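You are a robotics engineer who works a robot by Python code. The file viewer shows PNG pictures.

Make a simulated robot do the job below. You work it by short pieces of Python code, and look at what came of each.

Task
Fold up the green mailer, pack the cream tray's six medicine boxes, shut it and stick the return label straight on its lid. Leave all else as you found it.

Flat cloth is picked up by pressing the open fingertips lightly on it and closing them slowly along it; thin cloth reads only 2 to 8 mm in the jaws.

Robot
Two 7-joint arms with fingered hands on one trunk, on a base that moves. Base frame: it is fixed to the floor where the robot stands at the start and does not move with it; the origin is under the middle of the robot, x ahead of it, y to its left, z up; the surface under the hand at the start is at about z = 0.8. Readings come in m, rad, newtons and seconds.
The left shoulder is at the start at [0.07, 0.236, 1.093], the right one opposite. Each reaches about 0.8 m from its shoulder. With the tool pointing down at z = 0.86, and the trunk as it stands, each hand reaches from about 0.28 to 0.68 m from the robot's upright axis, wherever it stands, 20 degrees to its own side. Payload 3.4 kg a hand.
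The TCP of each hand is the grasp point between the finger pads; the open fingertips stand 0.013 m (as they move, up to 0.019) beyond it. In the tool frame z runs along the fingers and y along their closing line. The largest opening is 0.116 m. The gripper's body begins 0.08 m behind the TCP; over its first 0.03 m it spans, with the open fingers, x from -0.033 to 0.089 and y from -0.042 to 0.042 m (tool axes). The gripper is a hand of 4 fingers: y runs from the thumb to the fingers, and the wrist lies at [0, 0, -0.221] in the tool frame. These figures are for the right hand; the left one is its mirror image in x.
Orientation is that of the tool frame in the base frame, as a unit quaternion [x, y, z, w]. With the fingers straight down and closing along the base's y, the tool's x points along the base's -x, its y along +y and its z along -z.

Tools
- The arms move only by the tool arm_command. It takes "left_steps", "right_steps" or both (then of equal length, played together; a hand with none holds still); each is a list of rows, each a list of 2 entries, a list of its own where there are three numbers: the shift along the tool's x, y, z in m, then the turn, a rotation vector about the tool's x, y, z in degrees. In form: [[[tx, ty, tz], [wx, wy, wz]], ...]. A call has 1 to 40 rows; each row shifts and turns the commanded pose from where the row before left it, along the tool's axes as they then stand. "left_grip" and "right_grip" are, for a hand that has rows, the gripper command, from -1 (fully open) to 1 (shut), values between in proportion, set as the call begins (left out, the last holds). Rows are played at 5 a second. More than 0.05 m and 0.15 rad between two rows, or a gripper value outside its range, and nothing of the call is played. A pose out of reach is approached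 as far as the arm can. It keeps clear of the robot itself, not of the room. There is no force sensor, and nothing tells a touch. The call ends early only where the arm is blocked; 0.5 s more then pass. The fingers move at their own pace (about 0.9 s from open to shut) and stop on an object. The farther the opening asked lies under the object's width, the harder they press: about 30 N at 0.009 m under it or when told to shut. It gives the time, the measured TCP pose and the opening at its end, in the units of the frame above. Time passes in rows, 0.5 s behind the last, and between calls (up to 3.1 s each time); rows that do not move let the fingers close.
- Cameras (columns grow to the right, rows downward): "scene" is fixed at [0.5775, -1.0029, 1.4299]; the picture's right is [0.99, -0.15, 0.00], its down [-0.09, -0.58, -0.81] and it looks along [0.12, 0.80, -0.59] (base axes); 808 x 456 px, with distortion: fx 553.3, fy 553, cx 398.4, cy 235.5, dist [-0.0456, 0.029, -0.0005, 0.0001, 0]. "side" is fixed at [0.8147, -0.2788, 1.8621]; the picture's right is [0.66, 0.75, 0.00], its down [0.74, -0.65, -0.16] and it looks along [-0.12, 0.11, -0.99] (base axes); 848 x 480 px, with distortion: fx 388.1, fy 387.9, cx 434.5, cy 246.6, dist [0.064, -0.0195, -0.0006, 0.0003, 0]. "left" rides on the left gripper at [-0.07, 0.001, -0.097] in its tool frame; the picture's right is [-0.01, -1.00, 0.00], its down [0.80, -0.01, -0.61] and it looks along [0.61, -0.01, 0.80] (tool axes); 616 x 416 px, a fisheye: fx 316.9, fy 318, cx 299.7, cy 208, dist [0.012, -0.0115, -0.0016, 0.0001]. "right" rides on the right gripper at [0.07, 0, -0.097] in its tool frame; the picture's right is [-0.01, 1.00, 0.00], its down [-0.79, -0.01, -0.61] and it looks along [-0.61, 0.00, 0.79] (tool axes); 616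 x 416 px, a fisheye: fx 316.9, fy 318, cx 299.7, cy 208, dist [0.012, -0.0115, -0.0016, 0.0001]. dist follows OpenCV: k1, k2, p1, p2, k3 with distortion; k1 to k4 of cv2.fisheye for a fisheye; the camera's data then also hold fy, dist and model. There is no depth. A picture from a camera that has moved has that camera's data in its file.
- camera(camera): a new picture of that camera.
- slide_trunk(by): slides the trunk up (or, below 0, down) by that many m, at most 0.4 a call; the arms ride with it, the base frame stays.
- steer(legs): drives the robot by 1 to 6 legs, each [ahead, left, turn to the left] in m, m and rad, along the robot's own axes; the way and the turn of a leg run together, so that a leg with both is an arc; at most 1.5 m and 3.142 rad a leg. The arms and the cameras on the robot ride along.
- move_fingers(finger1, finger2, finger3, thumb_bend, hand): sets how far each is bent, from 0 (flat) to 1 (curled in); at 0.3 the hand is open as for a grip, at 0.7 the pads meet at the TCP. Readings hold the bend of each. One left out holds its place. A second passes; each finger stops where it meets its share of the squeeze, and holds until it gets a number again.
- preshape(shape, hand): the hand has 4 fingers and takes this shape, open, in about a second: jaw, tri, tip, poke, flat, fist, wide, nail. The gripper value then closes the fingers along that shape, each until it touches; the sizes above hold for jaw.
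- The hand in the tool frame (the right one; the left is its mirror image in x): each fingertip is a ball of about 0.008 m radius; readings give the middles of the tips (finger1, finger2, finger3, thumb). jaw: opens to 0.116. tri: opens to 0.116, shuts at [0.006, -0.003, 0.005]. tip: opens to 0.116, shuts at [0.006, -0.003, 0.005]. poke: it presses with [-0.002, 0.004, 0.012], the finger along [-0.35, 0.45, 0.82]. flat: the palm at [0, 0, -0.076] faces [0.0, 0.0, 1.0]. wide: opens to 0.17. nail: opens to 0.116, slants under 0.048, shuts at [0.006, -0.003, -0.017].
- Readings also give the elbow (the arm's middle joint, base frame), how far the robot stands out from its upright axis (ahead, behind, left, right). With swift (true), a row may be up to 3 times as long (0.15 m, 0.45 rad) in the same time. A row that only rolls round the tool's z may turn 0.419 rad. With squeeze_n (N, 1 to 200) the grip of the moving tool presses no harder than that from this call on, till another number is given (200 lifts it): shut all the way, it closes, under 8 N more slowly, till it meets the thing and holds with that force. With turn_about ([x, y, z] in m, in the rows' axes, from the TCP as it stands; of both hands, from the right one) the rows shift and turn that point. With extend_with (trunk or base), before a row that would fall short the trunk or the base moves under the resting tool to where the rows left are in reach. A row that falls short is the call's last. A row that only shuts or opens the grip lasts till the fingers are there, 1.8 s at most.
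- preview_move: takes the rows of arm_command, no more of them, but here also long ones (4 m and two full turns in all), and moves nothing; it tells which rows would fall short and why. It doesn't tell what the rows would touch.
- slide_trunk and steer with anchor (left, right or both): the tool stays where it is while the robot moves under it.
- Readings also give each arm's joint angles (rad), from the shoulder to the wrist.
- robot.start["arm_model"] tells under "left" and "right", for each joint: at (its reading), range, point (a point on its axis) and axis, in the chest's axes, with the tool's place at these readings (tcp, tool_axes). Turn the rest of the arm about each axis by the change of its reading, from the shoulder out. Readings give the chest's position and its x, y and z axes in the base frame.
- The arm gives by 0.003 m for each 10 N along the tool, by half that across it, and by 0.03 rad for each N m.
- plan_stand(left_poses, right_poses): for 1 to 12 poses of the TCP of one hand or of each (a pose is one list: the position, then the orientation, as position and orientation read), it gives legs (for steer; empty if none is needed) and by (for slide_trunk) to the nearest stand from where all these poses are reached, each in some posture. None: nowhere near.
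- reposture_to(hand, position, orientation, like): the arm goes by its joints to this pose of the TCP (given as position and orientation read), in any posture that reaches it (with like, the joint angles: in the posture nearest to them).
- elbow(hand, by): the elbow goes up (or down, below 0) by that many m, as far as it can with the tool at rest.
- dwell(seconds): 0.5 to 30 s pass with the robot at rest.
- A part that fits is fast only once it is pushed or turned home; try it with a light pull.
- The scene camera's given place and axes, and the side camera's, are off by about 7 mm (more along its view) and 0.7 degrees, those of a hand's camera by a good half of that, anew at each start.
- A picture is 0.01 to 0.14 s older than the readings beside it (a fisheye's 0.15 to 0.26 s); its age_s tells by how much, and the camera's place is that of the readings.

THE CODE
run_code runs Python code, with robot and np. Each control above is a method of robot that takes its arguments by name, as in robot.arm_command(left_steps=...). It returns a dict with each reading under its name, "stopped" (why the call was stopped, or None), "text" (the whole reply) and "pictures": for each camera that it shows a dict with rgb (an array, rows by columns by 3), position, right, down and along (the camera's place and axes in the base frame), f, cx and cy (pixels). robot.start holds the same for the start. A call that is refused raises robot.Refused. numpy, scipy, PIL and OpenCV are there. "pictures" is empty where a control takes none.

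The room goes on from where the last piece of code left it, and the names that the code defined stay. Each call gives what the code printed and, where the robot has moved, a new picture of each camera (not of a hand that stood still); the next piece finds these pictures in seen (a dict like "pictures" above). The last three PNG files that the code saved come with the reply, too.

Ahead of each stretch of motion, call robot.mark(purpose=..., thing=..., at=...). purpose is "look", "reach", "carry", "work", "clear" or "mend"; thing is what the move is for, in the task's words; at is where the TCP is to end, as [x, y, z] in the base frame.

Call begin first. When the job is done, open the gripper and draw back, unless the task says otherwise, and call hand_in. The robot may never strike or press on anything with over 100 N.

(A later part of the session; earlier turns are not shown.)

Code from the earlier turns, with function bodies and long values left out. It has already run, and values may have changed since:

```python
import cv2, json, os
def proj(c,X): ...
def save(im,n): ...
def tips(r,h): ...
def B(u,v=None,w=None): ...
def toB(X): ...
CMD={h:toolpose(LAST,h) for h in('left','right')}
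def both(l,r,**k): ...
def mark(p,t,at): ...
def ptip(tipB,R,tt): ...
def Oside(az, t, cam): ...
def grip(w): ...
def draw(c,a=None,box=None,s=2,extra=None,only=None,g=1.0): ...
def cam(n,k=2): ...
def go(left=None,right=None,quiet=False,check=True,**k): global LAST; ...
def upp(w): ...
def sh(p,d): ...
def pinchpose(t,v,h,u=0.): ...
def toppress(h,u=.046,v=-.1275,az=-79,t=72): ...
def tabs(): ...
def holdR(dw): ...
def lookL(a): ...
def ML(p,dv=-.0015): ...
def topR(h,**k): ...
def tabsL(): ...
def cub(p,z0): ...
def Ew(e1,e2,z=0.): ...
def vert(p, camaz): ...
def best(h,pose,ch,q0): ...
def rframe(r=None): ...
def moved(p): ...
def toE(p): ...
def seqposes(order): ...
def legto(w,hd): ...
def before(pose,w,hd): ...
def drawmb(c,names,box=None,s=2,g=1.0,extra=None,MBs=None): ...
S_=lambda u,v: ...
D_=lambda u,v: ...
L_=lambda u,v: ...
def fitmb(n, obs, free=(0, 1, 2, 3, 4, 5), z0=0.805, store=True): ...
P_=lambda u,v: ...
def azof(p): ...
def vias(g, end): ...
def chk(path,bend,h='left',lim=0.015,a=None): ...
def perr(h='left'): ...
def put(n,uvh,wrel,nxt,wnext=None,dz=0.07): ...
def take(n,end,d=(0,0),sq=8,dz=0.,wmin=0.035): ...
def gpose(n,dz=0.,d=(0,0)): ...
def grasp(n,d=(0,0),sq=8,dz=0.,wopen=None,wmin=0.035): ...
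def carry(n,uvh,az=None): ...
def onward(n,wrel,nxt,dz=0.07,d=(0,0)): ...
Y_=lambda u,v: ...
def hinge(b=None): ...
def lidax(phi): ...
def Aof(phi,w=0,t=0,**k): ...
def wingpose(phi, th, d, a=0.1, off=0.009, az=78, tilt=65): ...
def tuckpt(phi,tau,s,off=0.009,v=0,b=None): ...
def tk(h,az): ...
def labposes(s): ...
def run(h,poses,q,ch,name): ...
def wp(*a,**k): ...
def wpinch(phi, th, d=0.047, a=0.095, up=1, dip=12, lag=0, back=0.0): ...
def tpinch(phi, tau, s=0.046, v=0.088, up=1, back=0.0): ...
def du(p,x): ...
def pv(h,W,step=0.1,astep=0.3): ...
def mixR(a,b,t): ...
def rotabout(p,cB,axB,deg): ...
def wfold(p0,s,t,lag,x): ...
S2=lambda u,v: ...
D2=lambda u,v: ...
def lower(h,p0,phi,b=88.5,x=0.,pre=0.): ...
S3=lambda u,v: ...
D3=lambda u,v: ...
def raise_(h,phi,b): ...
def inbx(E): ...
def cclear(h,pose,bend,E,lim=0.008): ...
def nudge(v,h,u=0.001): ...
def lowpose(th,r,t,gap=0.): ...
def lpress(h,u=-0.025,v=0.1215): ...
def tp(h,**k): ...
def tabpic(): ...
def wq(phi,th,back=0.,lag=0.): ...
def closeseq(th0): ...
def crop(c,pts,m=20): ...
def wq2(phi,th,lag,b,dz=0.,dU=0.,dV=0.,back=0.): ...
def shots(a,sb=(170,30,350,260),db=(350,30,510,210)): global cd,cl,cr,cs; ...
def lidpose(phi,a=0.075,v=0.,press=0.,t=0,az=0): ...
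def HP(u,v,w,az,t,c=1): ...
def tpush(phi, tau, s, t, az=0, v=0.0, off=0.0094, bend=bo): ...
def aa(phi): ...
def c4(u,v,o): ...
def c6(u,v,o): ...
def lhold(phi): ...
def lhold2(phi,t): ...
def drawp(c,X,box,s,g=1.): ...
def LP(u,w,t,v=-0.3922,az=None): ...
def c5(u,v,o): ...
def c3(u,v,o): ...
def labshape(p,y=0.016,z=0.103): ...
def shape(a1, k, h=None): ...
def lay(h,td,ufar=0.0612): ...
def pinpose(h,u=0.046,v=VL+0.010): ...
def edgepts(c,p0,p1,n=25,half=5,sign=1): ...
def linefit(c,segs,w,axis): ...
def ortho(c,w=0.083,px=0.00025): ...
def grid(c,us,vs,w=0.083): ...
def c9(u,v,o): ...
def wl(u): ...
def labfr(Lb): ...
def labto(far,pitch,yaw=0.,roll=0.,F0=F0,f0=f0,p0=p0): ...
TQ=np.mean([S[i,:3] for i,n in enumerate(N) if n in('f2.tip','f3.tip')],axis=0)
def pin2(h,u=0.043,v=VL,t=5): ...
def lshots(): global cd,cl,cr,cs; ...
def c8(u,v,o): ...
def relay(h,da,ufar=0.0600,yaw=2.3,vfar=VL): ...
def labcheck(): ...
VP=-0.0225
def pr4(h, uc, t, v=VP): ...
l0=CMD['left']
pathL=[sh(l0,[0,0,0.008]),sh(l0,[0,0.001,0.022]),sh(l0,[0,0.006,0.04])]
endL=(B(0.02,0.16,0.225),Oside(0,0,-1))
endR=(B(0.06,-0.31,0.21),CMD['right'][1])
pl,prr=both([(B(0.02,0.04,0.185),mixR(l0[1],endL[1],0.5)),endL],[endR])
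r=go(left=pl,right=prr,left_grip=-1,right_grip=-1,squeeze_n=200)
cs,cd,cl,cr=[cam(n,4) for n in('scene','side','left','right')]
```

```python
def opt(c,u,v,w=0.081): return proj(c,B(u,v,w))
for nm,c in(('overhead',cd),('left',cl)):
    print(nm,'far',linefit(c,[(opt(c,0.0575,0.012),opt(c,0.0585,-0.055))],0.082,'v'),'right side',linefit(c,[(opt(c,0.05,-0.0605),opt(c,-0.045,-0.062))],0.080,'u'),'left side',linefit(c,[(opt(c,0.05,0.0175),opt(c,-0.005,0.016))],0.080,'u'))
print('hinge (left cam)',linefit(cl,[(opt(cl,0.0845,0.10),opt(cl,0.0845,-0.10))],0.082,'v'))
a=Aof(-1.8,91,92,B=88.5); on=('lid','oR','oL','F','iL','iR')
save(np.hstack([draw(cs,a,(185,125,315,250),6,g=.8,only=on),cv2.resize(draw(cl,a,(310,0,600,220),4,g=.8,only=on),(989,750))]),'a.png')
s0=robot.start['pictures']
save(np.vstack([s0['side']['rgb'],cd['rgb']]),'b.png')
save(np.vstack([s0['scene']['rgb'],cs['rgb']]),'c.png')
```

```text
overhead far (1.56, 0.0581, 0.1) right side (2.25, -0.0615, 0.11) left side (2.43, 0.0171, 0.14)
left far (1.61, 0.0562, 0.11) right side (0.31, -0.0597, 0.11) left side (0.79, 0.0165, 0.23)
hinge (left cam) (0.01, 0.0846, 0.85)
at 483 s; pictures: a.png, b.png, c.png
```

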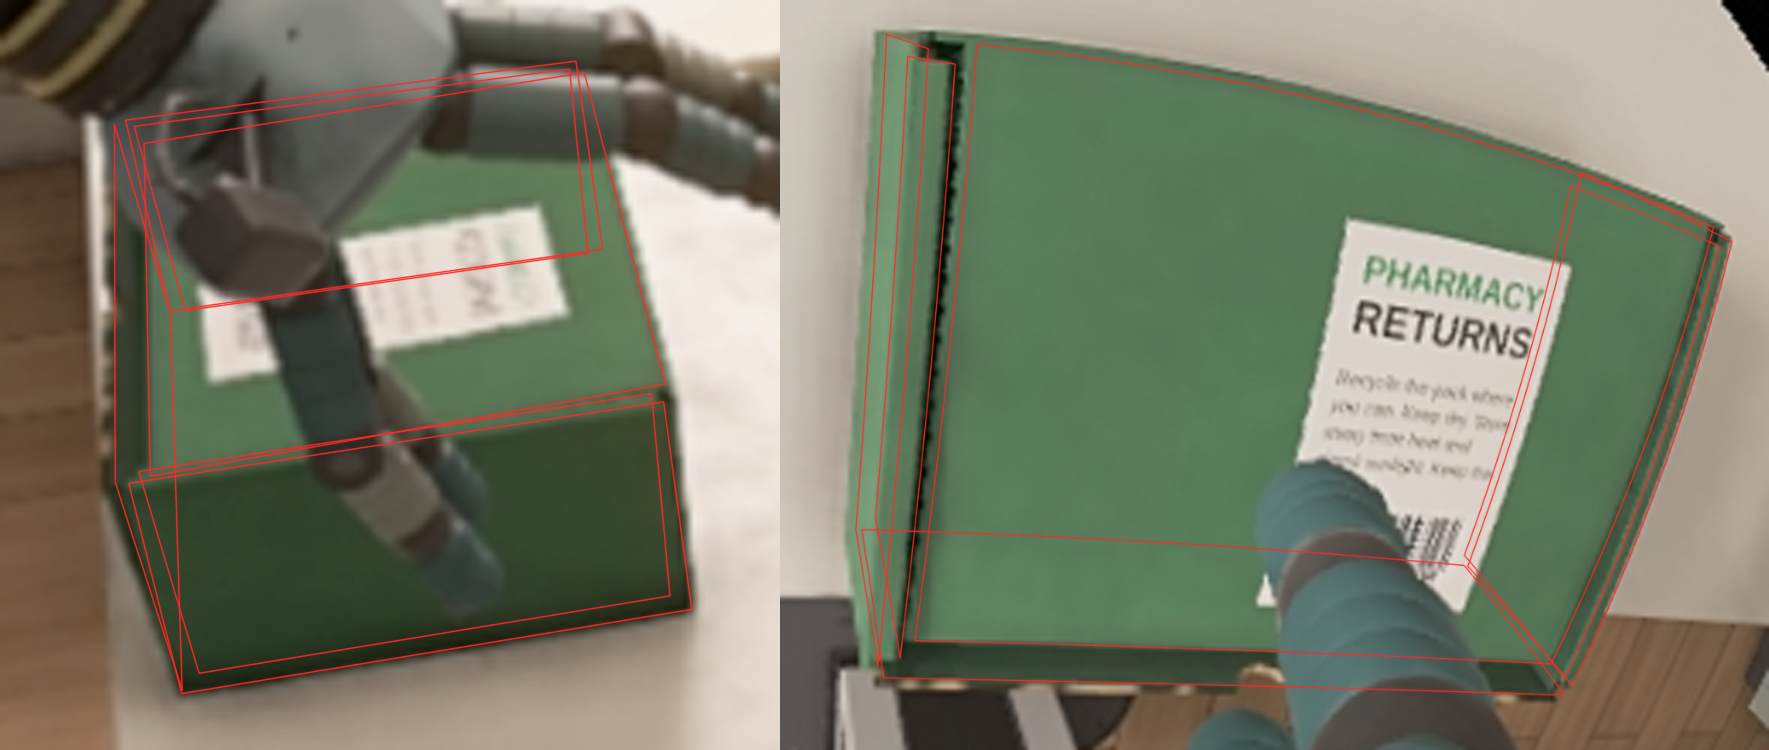

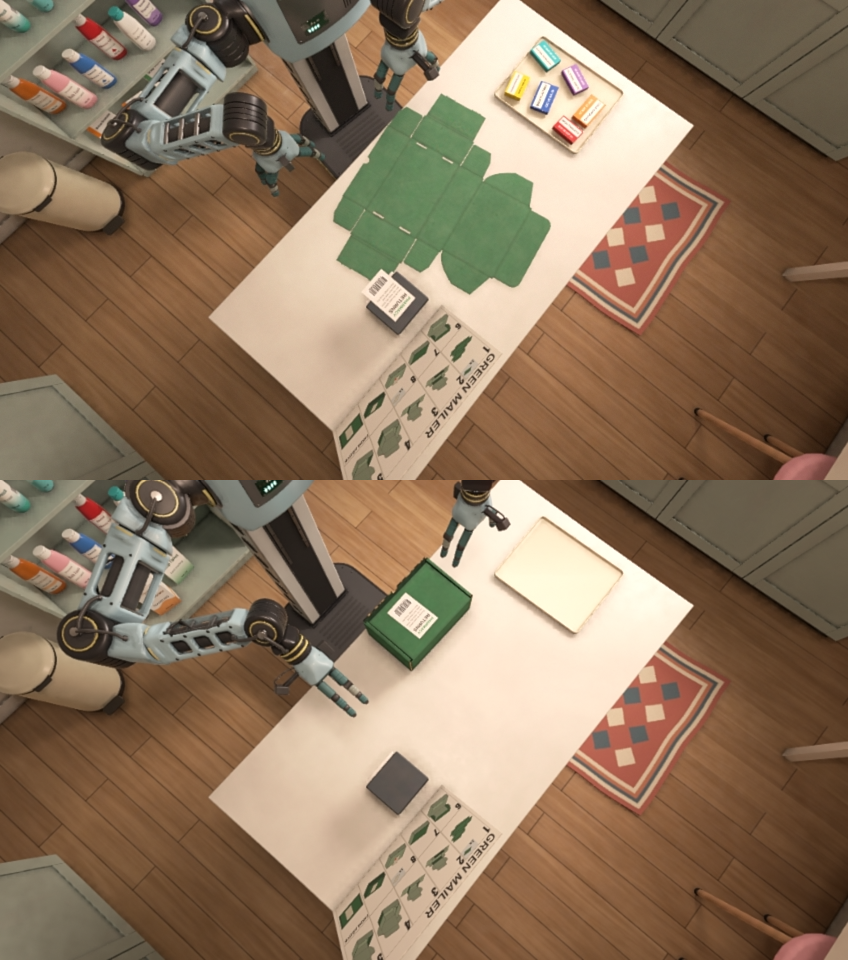

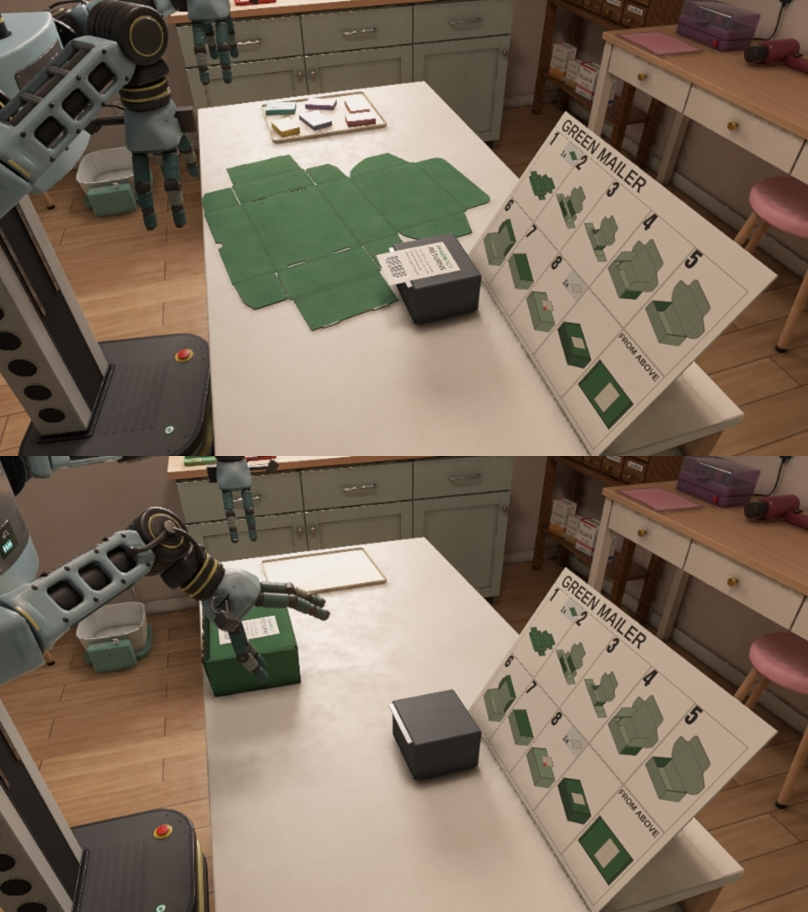

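Request:
hand_in()

```text
Handed in.
```

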